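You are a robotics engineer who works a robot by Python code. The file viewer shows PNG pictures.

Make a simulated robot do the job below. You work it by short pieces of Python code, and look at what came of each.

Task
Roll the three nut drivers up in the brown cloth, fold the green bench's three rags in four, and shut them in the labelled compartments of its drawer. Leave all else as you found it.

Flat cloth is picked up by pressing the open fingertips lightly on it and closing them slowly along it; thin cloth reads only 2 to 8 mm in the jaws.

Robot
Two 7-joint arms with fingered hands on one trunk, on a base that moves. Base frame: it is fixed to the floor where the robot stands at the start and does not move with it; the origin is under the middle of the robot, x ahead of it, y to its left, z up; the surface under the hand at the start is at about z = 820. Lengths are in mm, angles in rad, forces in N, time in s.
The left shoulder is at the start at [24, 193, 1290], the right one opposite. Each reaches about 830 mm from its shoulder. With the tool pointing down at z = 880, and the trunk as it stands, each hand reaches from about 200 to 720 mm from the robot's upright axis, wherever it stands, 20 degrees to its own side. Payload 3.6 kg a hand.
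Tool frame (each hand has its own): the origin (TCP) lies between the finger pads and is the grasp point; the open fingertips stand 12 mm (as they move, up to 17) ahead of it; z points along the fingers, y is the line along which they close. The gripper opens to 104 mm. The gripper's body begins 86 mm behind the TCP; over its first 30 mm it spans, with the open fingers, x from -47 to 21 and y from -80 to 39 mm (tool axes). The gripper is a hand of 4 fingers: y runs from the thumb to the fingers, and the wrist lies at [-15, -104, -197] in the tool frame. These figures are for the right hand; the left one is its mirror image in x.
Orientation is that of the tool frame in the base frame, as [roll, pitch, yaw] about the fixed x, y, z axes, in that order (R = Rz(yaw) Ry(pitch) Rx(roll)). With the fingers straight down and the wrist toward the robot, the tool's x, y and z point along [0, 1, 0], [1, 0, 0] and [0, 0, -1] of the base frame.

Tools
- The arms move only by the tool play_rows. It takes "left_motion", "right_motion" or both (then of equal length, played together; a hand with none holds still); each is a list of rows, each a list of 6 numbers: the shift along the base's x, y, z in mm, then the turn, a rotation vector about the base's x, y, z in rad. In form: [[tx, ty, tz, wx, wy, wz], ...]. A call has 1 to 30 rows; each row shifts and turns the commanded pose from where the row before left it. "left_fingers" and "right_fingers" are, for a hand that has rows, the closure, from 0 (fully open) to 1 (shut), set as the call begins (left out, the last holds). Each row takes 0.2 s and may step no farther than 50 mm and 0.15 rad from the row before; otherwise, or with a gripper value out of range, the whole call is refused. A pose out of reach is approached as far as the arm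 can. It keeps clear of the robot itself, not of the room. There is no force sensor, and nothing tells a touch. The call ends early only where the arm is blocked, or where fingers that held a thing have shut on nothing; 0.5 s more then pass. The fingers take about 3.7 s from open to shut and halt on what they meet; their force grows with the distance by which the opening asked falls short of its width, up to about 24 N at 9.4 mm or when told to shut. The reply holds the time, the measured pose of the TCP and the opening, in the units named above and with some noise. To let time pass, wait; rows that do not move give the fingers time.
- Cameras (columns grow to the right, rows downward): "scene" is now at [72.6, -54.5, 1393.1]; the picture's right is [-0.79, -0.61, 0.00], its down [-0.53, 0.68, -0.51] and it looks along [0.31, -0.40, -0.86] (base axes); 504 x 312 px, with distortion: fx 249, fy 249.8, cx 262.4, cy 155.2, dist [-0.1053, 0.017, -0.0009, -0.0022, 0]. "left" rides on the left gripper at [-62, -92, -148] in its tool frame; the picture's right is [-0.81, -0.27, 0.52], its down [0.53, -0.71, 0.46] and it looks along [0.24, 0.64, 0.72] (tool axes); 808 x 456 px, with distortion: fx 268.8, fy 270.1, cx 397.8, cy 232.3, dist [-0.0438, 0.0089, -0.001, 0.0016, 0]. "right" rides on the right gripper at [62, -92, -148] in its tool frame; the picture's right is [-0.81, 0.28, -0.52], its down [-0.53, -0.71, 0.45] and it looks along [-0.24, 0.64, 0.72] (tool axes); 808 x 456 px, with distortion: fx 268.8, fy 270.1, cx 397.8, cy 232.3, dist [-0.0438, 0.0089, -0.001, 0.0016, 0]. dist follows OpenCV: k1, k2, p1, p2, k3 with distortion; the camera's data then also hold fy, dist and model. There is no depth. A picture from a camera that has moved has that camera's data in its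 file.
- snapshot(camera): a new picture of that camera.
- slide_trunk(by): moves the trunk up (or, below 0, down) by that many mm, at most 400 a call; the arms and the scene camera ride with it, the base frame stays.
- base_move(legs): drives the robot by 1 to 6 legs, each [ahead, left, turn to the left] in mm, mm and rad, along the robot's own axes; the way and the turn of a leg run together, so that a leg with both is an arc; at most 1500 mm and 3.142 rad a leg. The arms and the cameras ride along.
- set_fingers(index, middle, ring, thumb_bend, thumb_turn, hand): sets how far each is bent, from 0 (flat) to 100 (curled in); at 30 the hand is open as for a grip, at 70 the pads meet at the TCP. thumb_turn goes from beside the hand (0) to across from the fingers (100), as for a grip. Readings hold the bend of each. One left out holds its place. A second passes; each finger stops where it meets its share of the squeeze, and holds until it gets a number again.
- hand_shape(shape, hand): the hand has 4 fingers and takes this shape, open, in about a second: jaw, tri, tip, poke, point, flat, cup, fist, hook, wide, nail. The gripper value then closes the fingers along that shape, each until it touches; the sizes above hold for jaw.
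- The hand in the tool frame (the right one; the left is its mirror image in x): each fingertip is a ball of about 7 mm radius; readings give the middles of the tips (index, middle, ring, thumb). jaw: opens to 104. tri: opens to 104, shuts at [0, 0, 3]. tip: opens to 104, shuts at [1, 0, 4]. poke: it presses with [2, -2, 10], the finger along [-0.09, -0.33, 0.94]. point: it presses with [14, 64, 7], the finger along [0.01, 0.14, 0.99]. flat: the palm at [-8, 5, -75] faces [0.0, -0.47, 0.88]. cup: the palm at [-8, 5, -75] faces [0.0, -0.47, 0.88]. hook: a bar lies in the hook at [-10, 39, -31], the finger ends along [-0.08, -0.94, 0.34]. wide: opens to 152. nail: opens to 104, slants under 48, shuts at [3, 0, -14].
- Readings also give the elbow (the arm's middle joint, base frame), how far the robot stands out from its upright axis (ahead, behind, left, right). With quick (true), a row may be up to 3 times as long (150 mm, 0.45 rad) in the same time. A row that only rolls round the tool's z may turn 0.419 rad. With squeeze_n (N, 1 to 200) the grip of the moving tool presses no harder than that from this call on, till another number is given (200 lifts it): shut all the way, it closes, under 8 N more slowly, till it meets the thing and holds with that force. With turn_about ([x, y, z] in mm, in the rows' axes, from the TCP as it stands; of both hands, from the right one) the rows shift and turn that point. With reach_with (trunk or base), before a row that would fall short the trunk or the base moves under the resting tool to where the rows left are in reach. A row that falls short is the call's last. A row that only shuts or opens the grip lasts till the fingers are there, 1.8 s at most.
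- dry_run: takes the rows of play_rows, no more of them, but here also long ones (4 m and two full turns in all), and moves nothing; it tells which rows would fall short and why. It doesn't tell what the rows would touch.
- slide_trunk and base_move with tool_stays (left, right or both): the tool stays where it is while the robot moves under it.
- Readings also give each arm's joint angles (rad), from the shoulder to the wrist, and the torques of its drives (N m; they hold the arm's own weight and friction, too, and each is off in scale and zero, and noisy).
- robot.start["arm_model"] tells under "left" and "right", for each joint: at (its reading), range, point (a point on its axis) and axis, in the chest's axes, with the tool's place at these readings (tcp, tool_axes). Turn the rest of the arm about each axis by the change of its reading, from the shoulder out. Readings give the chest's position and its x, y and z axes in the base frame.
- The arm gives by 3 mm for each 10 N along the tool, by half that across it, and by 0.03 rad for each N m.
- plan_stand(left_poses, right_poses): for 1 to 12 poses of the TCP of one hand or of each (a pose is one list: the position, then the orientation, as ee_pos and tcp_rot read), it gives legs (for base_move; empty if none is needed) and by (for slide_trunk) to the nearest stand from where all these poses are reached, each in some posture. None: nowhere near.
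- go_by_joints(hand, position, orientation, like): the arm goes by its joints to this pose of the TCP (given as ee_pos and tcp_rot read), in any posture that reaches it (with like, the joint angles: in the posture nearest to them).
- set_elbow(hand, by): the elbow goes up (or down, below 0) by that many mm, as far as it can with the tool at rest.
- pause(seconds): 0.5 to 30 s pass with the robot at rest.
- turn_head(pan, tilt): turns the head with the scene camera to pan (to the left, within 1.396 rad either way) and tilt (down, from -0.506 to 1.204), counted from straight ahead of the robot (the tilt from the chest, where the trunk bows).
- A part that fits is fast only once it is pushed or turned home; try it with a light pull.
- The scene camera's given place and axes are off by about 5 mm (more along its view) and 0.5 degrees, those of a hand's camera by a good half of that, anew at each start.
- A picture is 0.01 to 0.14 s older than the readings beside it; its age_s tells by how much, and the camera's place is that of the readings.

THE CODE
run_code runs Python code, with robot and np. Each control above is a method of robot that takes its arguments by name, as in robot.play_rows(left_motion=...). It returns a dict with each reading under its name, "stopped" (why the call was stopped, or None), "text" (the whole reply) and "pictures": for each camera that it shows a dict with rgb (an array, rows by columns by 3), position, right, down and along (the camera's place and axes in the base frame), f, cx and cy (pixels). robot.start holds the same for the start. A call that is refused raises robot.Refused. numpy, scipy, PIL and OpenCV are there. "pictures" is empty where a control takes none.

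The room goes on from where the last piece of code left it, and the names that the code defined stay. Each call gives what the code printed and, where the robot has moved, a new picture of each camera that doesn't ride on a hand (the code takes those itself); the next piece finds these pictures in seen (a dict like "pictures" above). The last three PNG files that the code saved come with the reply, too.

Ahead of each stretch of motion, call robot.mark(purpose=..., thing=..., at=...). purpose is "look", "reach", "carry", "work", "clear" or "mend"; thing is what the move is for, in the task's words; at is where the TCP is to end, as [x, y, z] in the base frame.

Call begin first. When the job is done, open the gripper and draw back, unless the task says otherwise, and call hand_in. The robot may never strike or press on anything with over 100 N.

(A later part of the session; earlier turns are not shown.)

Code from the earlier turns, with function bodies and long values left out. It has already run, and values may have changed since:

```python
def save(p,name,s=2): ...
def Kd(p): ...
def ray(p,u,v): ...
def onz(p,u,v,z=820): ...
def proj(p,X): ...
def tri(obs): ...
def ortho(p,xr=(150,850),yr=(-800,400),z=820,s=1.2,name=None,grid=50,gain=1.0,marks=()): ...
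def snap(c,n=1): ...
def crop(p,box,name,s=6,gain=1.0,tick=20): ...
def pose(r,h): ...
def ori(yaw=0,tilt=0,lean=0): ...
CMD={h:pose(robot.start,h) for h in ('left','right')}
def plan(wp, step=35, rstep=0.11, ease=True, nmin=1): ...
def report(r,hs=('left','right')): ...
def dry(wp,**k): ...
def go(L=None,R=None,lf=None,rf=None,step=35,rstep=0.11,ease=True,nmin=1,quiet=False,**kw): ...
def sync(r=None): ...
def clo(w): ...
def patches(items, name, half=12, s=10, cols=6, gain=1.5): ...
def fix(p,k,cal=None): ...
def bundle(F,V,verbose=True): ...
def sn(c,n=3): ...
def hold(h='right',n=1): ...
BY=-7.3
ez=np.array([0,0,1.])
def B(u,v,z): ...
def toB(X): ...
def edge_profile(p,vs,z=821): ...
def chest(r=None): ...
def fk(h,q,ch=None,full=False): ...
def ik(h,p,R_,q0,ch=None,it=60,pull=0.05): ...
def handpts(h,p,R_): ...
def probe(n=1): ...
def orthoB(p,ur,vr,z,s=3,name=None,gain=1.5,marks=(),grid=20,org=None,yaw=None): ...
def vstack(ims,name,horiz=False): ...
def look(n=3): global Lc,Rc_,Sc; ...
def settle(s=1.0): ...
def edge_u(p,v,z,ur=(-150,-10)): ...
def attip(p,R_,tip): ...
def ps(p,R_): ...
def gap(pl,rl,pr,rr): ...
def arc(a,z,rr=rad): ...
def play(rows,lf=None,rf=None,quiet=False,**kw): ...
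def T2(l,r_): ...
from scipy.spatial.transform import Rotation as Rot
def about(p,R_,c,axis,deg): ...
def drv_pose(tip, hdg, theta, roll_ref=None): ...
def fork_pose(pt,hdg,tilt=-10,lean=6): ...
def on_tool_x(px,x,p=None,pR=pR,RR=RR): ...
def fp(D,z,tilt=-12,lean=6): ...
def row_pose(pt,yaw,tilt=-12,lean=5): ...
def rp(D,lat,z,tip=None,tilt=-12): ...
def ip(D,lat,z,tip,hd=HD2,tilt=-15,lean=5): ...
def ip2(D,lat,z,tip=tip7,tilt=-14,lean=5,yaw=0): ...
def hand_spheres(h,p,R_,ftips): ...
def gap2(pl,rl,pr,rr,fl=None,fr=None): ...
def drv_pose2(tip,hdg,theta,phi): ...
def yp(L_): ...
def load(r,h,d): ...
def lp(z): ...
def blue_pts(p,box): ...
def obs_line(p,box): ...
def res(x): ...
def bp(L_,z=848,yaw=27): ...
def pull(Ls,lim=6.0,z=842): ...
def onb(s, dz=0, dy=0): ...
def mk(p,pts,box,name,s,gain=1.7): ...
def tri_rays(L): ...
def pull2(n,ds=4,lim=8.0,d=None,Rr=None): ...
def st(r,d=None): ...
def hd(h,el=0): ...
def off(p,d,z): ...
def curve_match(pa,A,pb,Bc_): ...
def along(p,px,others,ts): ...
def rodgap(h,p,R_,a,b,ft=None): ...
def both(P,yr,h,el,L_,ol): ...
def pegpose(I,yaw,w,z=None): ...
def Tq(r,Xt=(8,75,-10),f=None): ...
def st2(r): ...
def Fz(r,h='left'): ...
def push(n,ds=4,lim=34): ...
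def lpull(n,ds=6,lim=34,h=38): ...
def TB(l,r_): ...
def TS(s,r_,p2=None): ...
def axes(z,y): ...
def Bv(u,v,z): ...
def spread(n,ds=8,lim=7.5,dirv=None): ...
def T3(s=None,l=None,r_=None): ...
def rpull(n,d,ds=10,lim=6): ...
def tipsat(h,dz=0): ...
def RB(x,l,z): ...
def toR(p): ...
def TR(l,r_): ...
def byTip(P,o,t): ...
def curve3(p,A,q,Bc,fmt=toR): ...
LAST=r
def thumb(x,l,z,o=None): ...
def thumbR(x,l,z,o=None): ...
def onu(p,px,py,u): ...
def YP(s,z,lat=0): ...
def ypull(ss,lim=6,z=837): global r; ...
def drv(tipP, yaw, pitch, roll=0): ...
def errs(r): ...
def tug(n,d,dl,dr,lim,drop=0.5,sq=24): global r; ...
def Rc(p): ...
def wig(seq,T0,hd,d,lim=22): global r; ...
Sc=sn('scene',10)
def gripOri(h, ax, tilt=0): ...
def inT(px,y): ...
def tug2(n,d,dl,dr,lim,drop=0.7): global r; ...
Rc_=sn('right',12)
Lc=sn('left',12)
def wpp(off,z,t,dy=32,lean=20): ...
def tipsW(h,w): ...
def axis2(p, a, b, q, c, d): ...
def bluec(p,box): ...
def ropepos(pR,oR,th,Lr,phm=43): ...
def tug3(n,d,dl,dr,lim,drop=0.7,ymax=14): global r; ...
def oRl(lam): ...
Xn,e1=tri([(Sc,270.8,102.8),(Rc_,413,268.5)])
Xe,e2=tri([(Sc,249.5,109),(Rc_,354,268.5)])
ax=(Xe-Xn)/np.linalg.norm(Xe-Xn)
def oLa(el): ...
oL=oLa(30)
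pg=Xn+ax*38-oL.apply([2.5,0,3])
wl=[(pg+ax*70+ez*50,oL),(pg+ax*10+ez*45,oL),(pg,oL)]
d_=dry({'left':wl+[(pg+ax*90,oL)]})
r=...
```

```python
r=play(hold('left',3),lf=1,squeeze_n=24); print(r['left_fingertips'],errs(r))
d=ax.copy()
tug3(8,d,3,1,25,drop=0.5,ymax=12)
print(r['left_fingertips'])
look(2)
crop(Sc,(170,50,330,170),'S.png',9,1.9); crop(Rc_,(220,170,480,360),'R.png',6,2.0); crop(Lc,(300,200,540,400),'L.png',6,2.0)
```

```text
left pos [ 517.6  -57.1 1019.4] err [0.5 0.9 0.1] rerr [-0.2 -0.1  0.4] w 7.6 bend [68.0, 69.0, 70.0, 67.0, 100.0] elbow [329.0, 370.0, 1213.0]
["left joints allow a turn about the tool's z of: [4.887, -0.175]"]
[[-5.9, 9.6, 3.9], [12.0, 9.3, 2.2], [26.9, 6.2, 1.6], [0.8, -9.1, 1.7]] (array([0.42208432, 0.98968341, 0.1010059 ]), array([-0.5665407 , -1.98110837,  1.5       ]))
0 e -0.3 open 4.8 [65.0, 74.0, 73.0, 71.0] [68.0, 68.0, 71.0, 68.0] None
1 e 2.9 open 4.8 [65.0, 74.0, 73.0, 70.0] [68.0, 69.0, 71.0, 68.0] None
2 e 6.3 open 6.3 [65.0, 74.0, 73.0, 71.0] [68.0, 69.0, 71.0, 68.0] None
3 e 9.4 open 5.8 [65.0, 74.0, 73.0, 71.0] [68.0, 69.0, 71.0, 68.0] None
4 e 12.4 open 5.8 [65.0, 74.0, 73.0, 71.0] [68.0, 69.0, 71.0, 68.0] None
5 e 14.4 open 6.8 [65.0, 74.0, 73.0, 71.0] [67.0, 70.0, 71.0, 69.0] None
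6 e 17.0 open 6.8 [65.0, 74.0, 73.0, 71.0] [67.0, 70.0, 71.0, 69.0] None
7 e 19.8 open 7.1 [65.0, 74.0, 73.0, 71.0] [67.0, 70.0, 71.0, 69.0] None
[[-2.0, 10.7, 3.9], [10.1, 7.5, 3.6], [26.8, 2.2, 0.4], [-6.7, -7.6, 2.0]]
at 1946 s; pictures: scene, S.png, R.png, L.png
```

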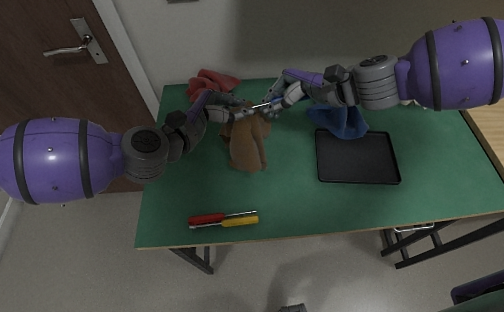

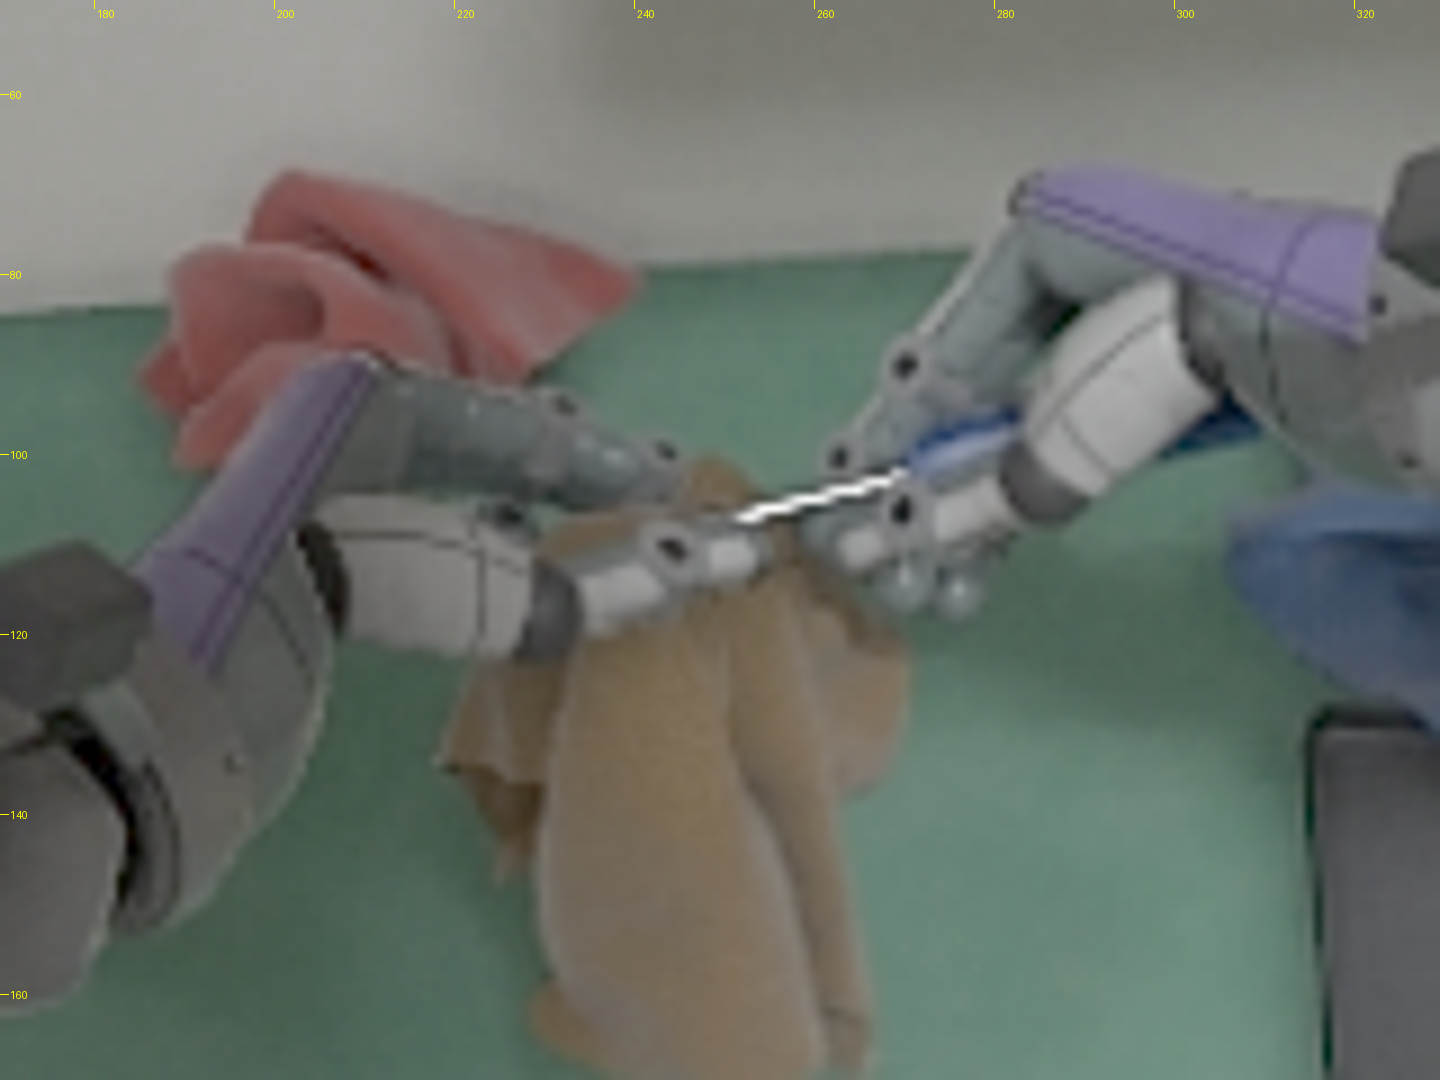

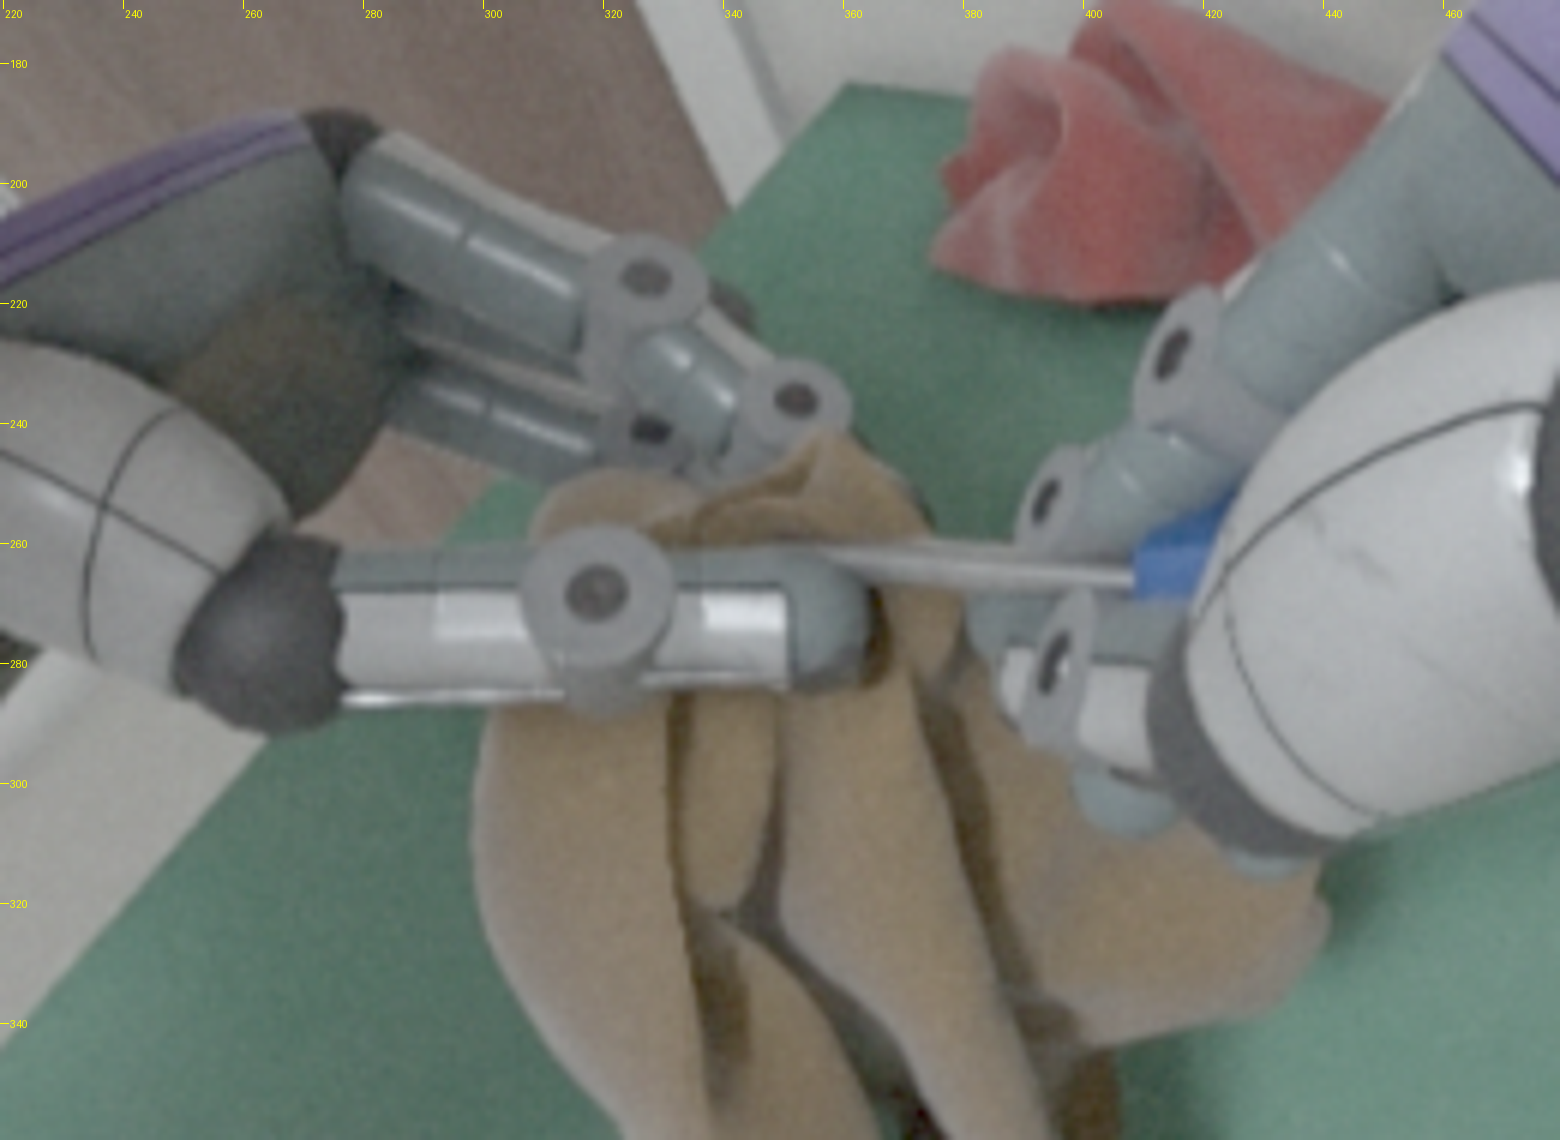

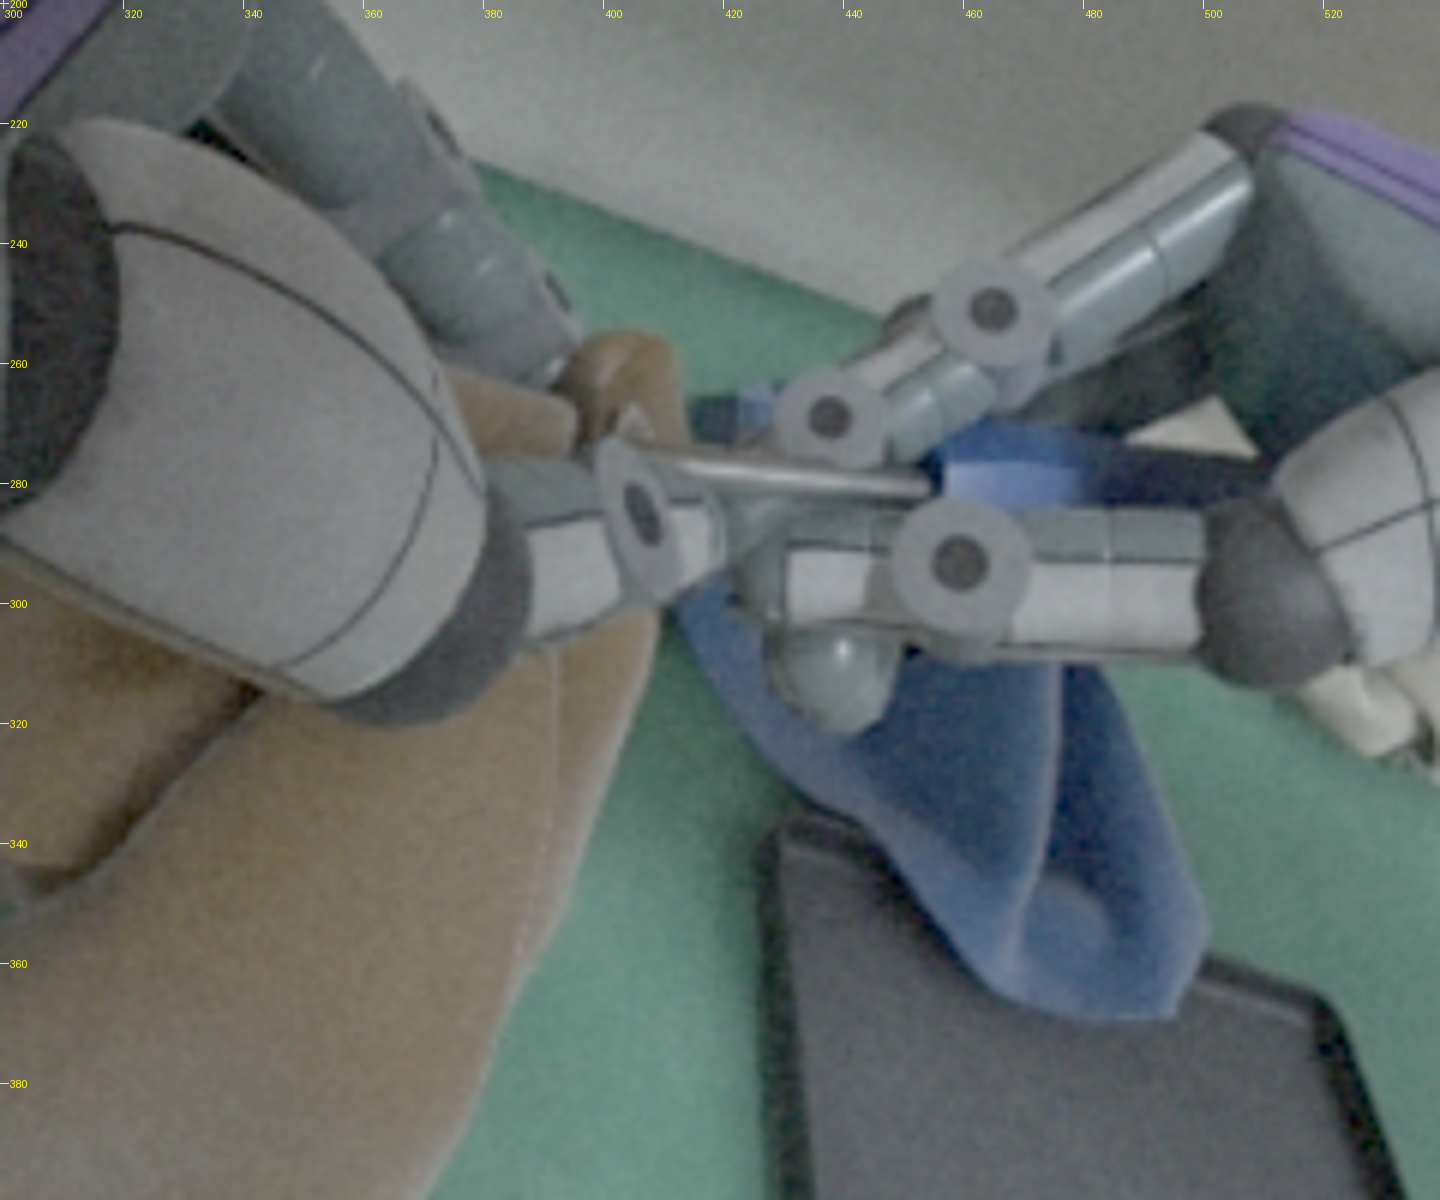

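```python
oL=oLa(12)
d_=dry({'left':[(CMD['left'][0]+ez*3,oL),(CMD['left'][0]+ax*80,oL)]})
if 'every row' in d_['text']:
    r=go(L=[(CMD['left'][0]+ez*3,oL)],rstep=0.05); print(errs(r),r['left_fingertips'])
    tug3(9,d,3,1,44,drop=0.6,ymax=13)
print(r['left_fingertips'])
look(2)
crop(Sc,(150,50,330,170),'S.png',8,1.9); crop(Rc_,(200,170,480,360),'R.png',5,2.0); crop(Lc,(300,200,540,400),'L.png',6,2.0)
```

```text
dry 6 every row is in reach
left fingertips at the last pose, as now bent (base frame): [[519.0, 43.0, 1010.0], [514.0, 44.0, 997.0], [510.0, 49.0, 981.0], [501.0, 42.0, 1015.0]]
left pos [ 513.3  -43.9 1019. ] err [-1.6 -9.6 -0.8] rerr [ 0.1  0.2 -0.7] w 1.7 bend [66.0, 70.0, 71.0, 69.0, 98.0] elbow [271.0, 386.0, 1129.0]
["left joints allow a turn about the tool's z of: [4.887, -3.316]"]
(array([-0.39695426, -9.77797055, -0.80993869]), array([-5.78121993,  8.76886004,  2.47031486])) [[-1.8, 11.0, 4.5], [10.2, 6.7, 3.0], [26.8, 2.2, 0.4], [-7.8, -8.0, 2.1]]
0 e 21.3 open 7.1 [65.0, 74.0, 73.0, 71.0] [66.0, 70.0, 71.0, 69.0] None
1 e 23.0 open 7.1 [64.0, 74.0, 73.0, 71.0] [65.0, 70.0, 71.0, 70.0] None
2 e 26.0 open 7.1 [64.0, 74.0, 73.0, 71.0] [65.0, 71.0, 72.0, 70.0] None
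3 e 28.8 open 7.8 [64.0, 74.0, 73.0, 71.0] [65.0, 71.0, 72.0, 70.0] None
4 e -3.2 open 5.8 [65.0, 74.0, 71.0, 70.0] [66.0, 72.0, 72.0, 73.0] None
[[-4.6, 10.0, 5.1], [10.0, 1.5, 2.2], [26.4, 1.3, 0.0], [-11.3, -3.7, 1.7]]
at 1957 s; pictures: scene, S.png, R.png, L.png
```

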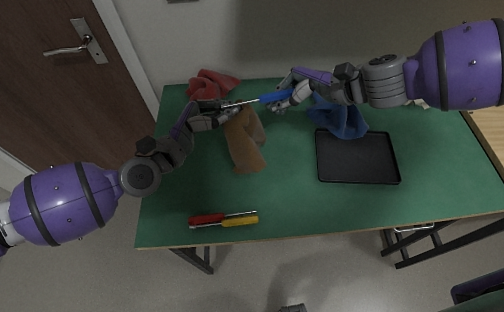

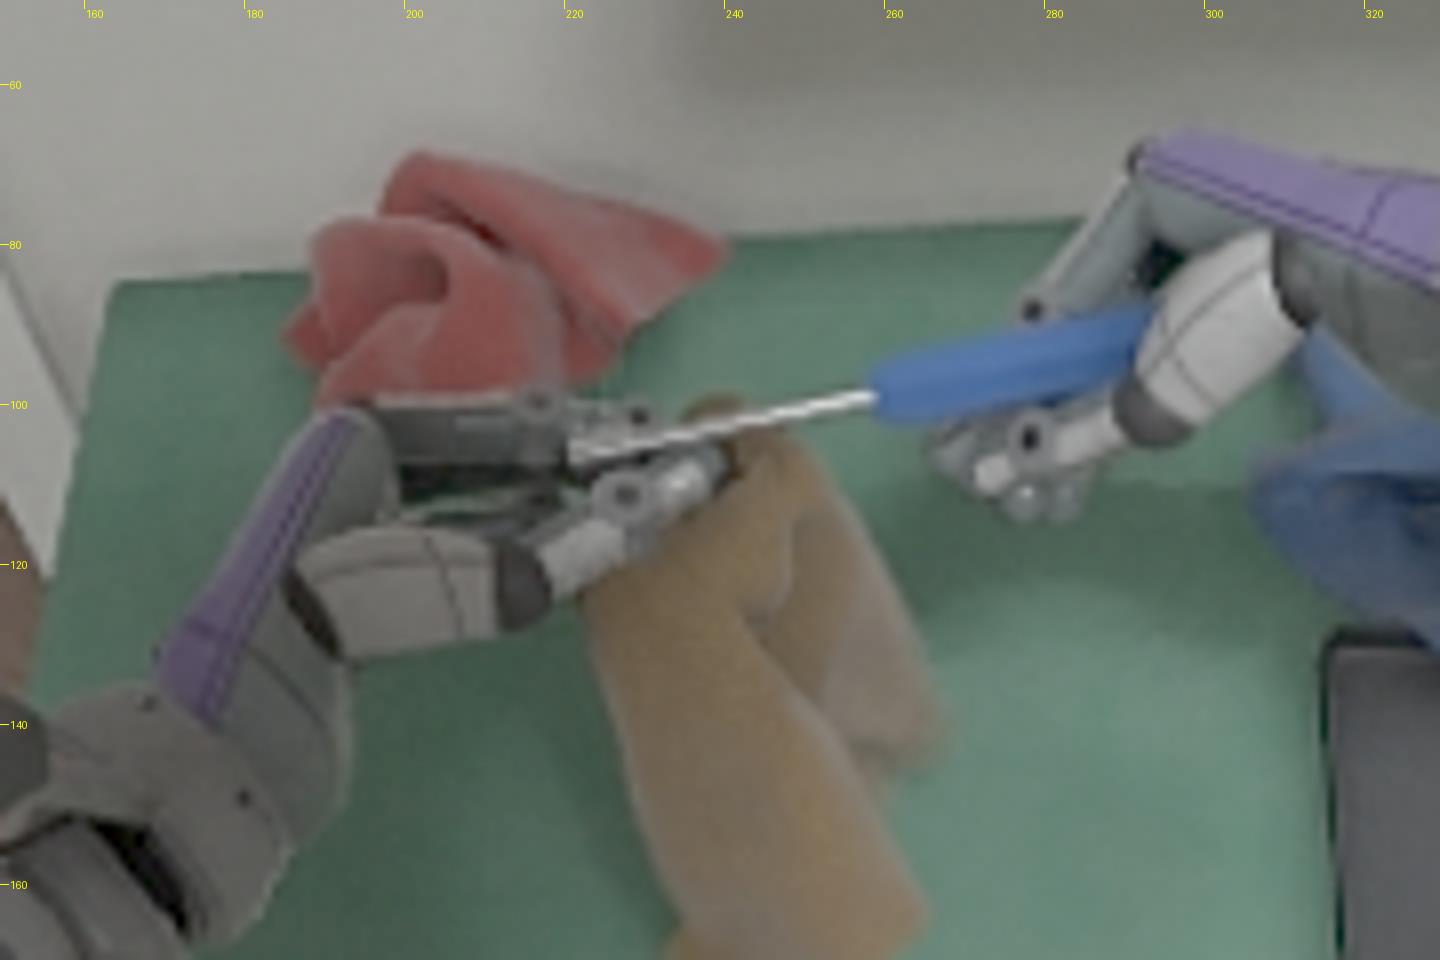

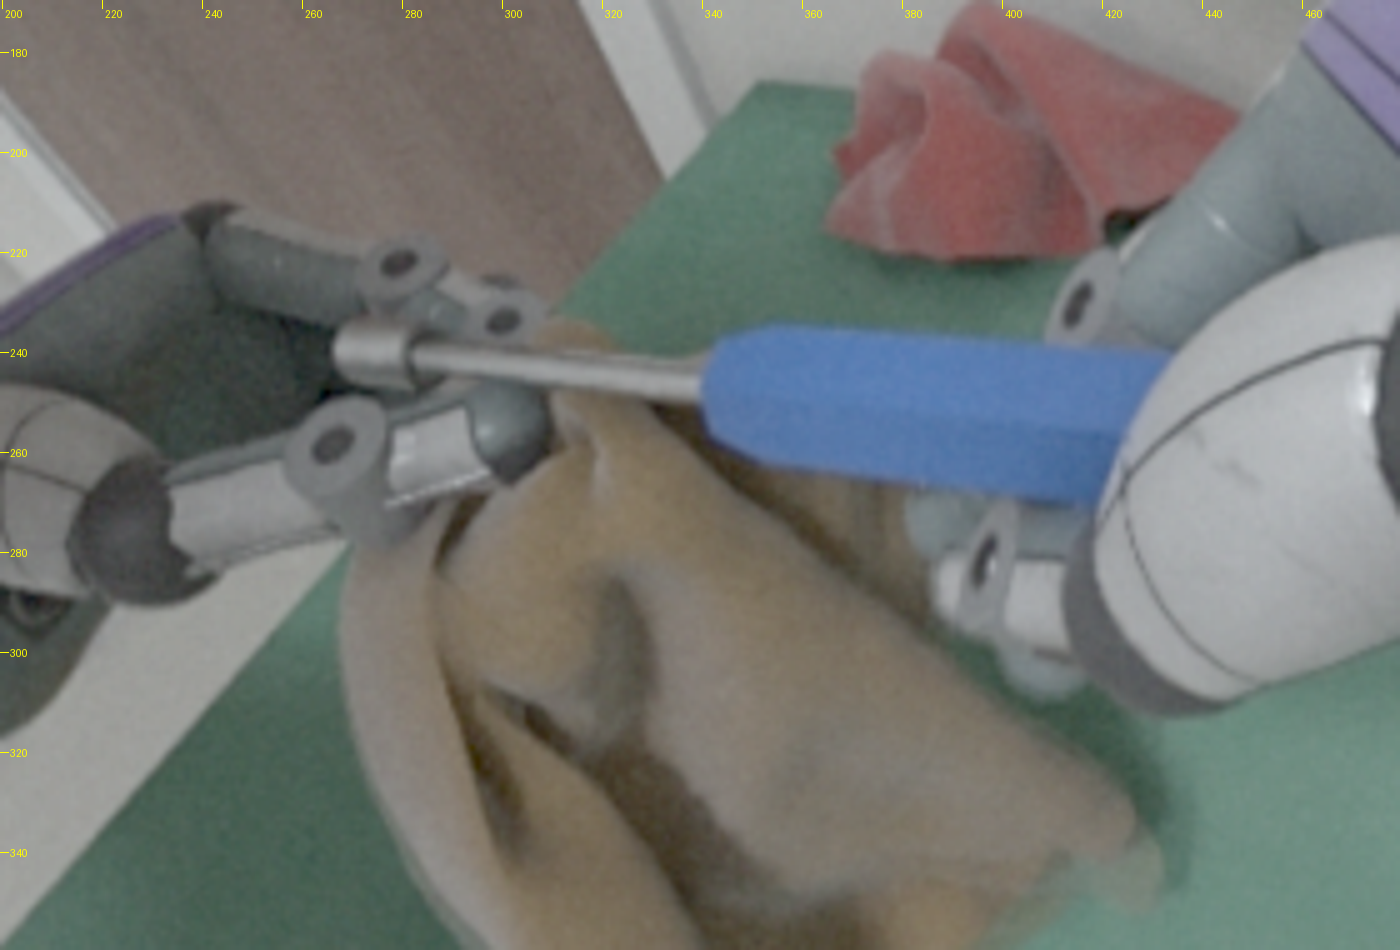

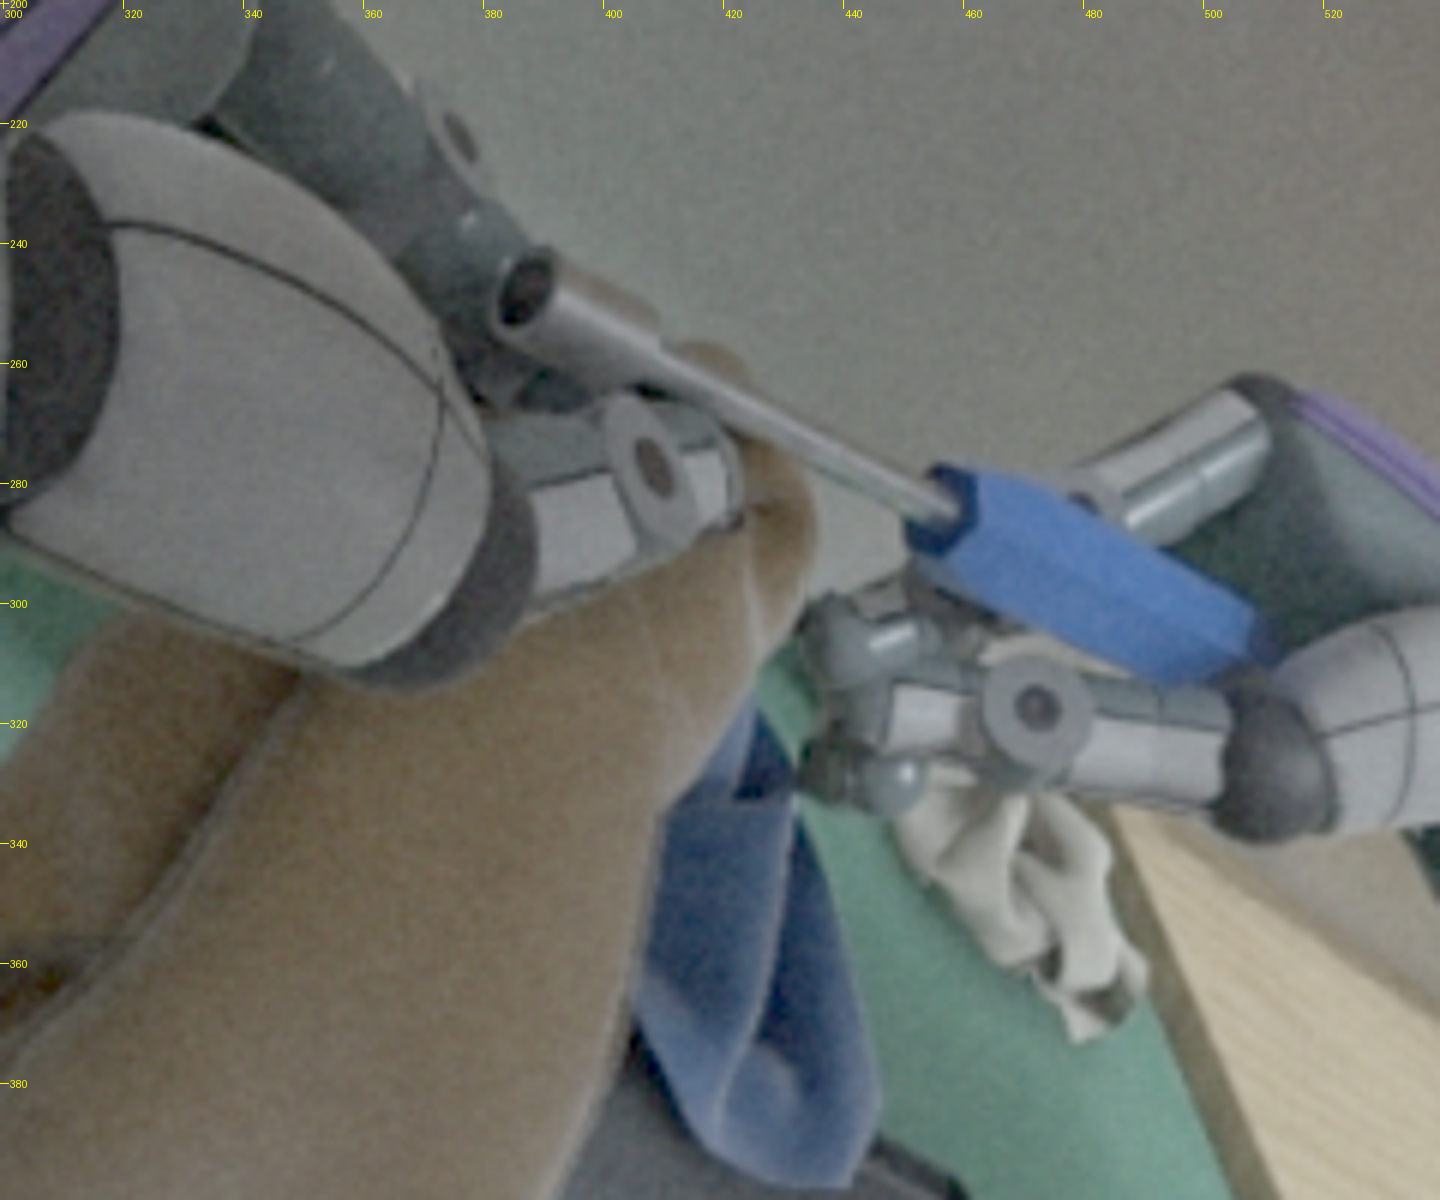

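```python
look(2)
Xn,e1=tri([(Sc,259,99),(Rc_,341,246),(Lc,458,284)]); Xt,e2=tri([(Sc,220.5,105.7),(Rc_,266.5,239.5),(Lc,387,247.5)])
ax=(Xt-Xn)/np.linalg.norm(Xt-Xn); Xb=Xn-ax*87
print(toB(Xn).round(),toB(Xt).round(),toB(Xb).round(),np.round(e1,1),np.round(e2,1),np.linalg.norm(Xt-Xn))
for h in ('right','left'):
    p_,o_=pose(LAST,h); print(h,toB(p_).round(),[o_.inv().apply(X-p_).round() for X in (Xt,Xn,Xb)])
crop(Sc,(190,60,330,150),'S.png',10,1.9)
```

```text
[  34.  -53. 1044.] [  27.   24. 1036.] [  41. -139. 1053.] [2.8 1.4 2.1] [1.4 1.  0.9] 76.99192660995814
right [  38.  -86. 1013.] [array([94.,  8., 61.]), array([46.,  2.,  1.]), array([ -9.,  -6., -66.])]
left [  27.   -3. 1018.] [array([-16.,   6., -28.]), array([-31.,  -4.,  47.]), array([-49., -14., 131.])]
at 1958 s; pictures: S.png
```

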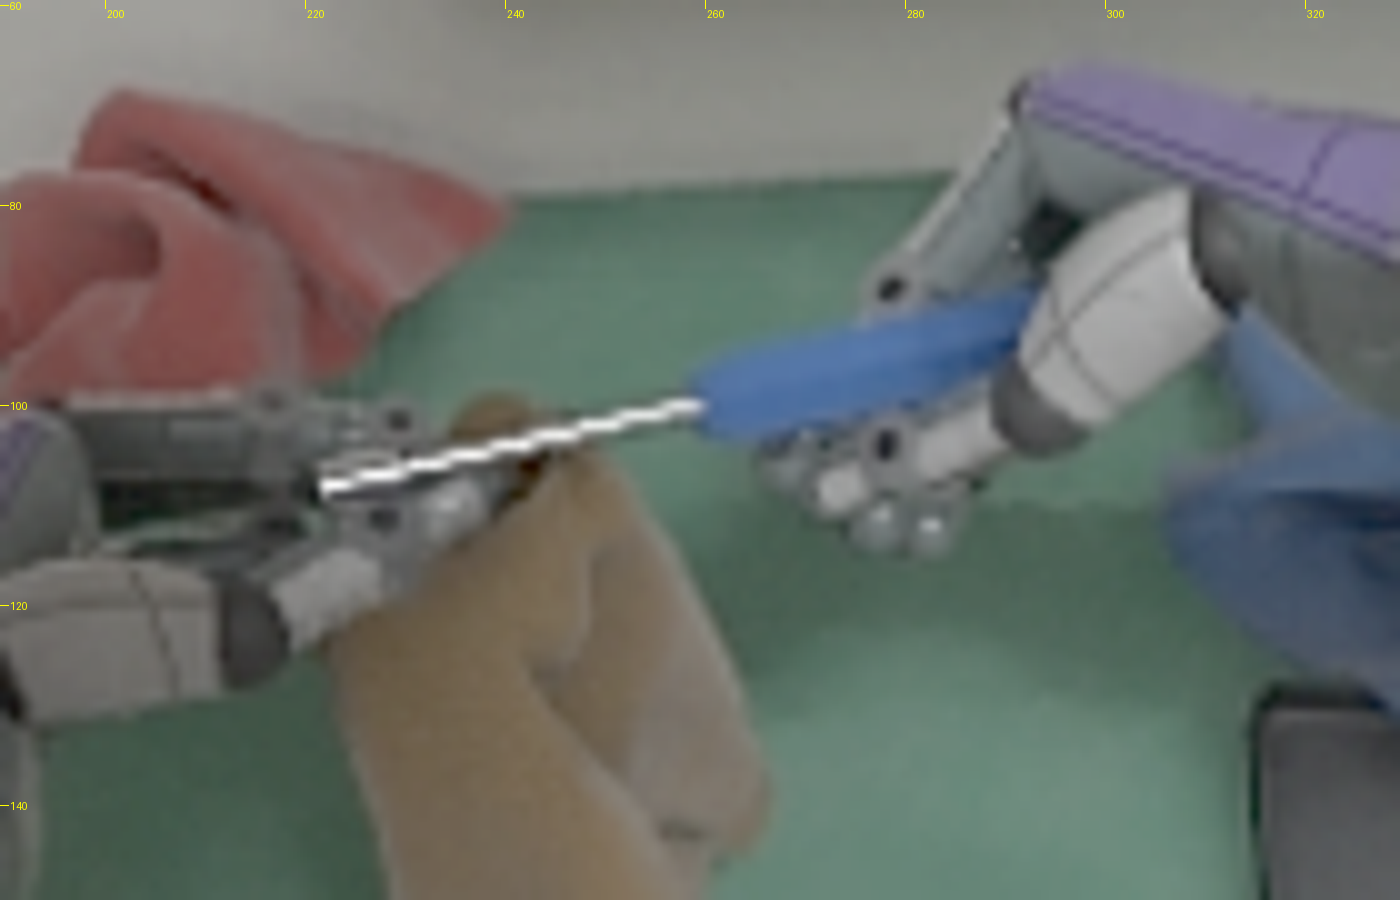

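```python
robot.mark(purpose='carry',thing='blue nut driver',at=B(38,-130,838).tolist())
pR0,oR0=CMD['right']; pL0,oL0=CMD['left']; Pc=Xn-ax*55; cR=oR0.inv().apply(Pc-pR0); print(cR)
wl=[];wr=[]
for f in (0.1,0.4,0.7,0.9,1):
    oR=oRl(45-33*f); Pc_=Pc+Bv(0,-22,0)*f+ez*(881-Pc[2])*f
    wr.append((Pc_-oR.apply(cR),oR)); wl.append((pL0+Bv(0,-22,0)*f+ez*(868-pL0[2])*f,oL0))
print(toB(wr[-1][0]),toB(wl[-1][0]),[gap2(*a,*b)[0] for a,b in zip(wl,wr)])
d_=dry({'left':wl,'right':wr})
if 'every row' in d_['text']: r=go(L=wl,R=wr,step=8,rstep=0.05)
look(2)
crop(Sc,(170,80,340,200),'S.png',8,1.9); crop(Rc_,(160,150,520,400),'R.png',4,2.0); crop(Lc,(300,180,560,400),'L.png',5,2.0)
```

```text
[  9.92066442  -4.43906158 -44.08598611]
[  43.06364061 -128.94978868  835.81477634] [ 26.36609513 -25.4694577  868.        ] [np.float64(56.0), np.float64(65.3), np.float64(75.3), np.float64(79.7), np.float64(81.8)]
dry 7 every row is in reach
left fingertips at the last pose, as now bent (base frame): [[521.0, -45.0, 872.0], [513.0, -41.0, 857.0], [512.0, -37.0, 841.0], [508.0, -43.0, 879.0]]
right fingertips at the last pose, as now bent (base frame): [[519.0, -139.0, 834.0], [510.0, -159.0, 834.0], [514.0, -175.0, 831.0], [513.0, -147.0, 835.0]]
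left pos [511.1 -40.  867.6] err [ 0.3  1.2 -0.4] rerr [-0.2  0.2 -0.2] w 0.0 bend [66.0, 72.0, 72.0, 73.0, 97.0] elbow [266.0, 321.0, 1070.0]
right pos [ 512.8 -148.8  837. ] err [-1.4 -2.8  1.2] rerr [-0.2 -0.1  0.1] w 0.0 bend [68.0, 73.0, 73.0, 70.0, 100.0] elbow [308.0, -398.0, 1221.0]
["left joints allow a turn about the tool's z of: [0.698, -2.618]", "right joints allow a turn about the tool's z of: [2.443, -6.109]"]
at 1965 s; pictures: scene, S.png, R.png, L.png
```

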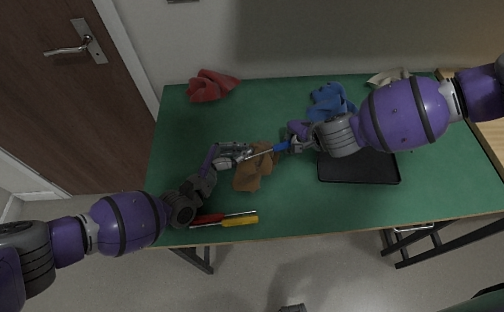

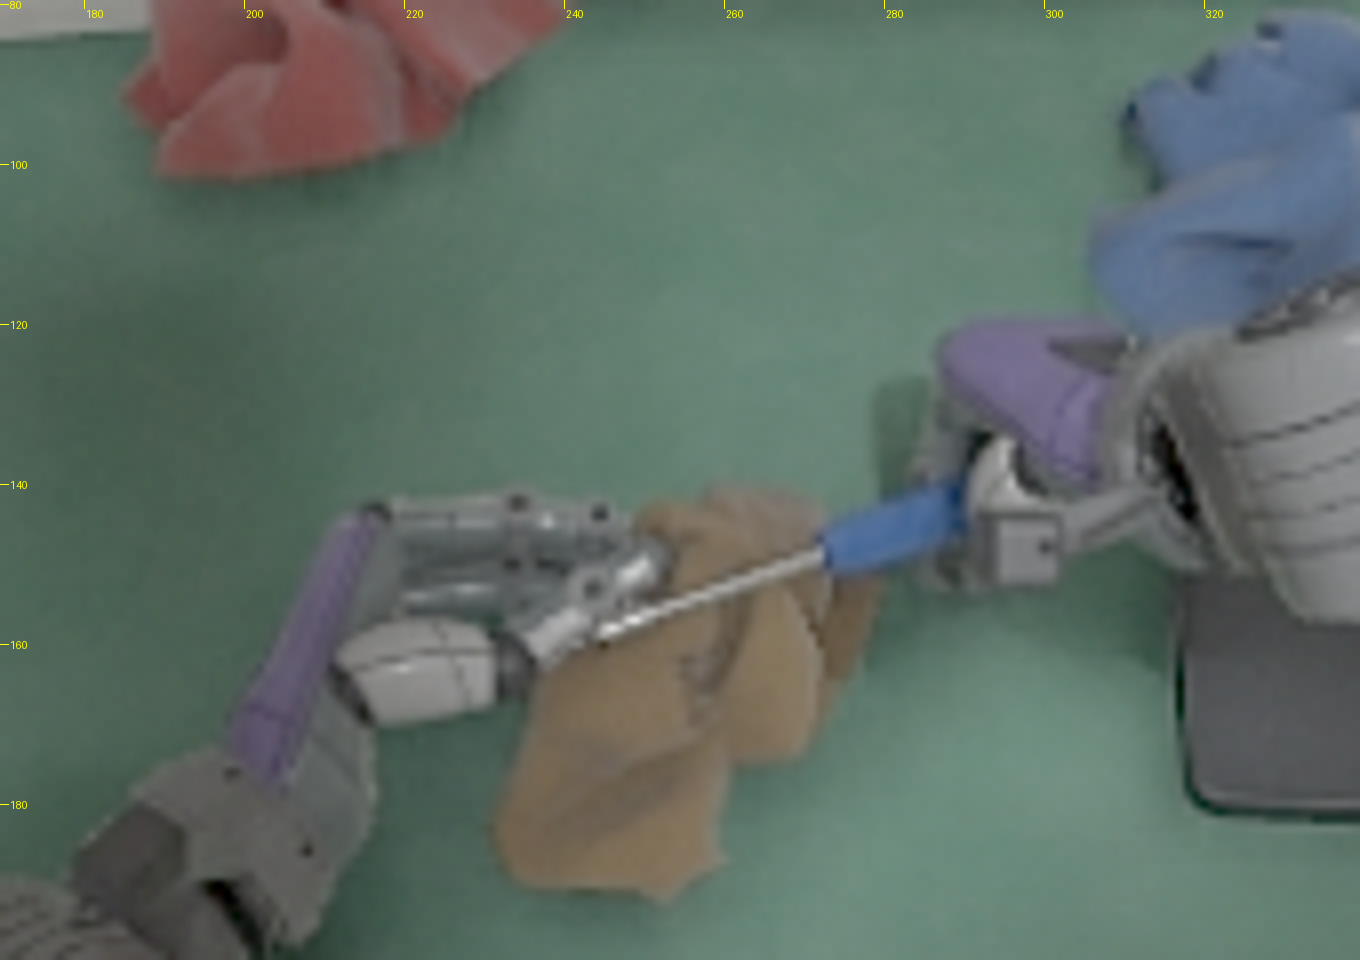

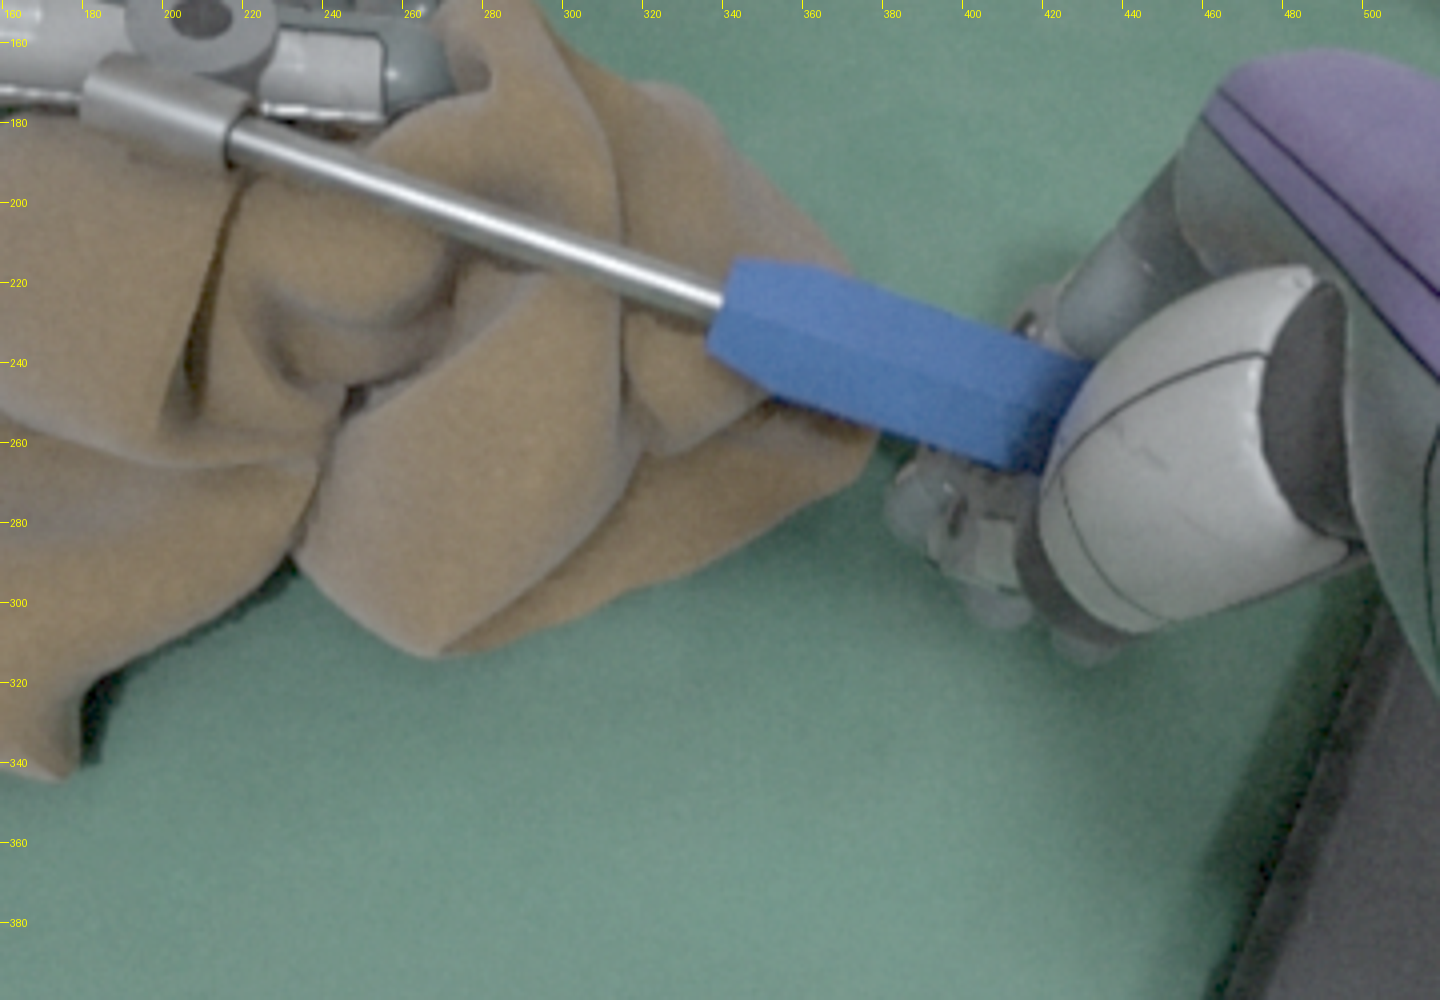

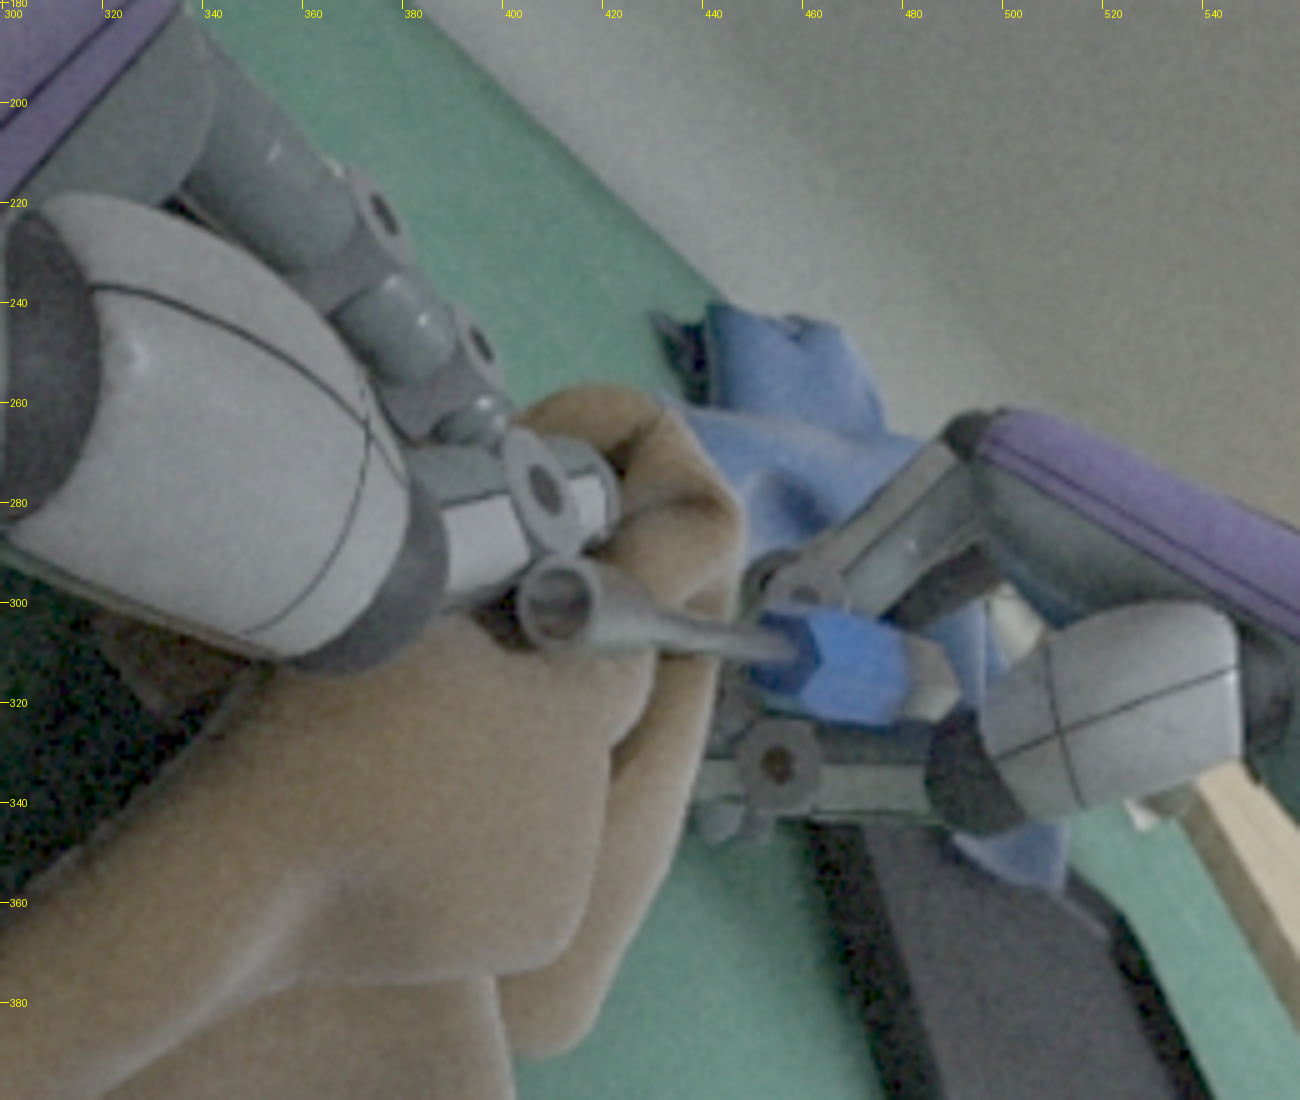

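```python
r=play(hold('right',3),rf=clo(9),quiet=True)
r=play(hold('right',2),rf=clo(16),quiet=True)
r=go(R=[(CMD['right'][0]-ez*2,oRl(4))],rf=clo(27),rstep=0.05)
look(2)
crop(Sc,(170,80,340,200),'S.png',8,1.9); crop(Rc_,(160,150,520,400),'R.png',4,2.0); crop(Lc,(300,180,560,400),'L.png',5,2.0)
```

```text
right pos [ 512.2 -149.4  834.7] err [-2.  -3.4  0.9] rerr [-0.1  0.   0. ] w 25.8 bend [59.0, 60.0, 60.0, 60.0, 100.0] elbow [320.0, -383.0, 1219.0]
["right joints allow a turn about the tool's z of: [2.443, -6.109]"]
at 1969 s; pictures: scene, S.png, R.png, L.png
```

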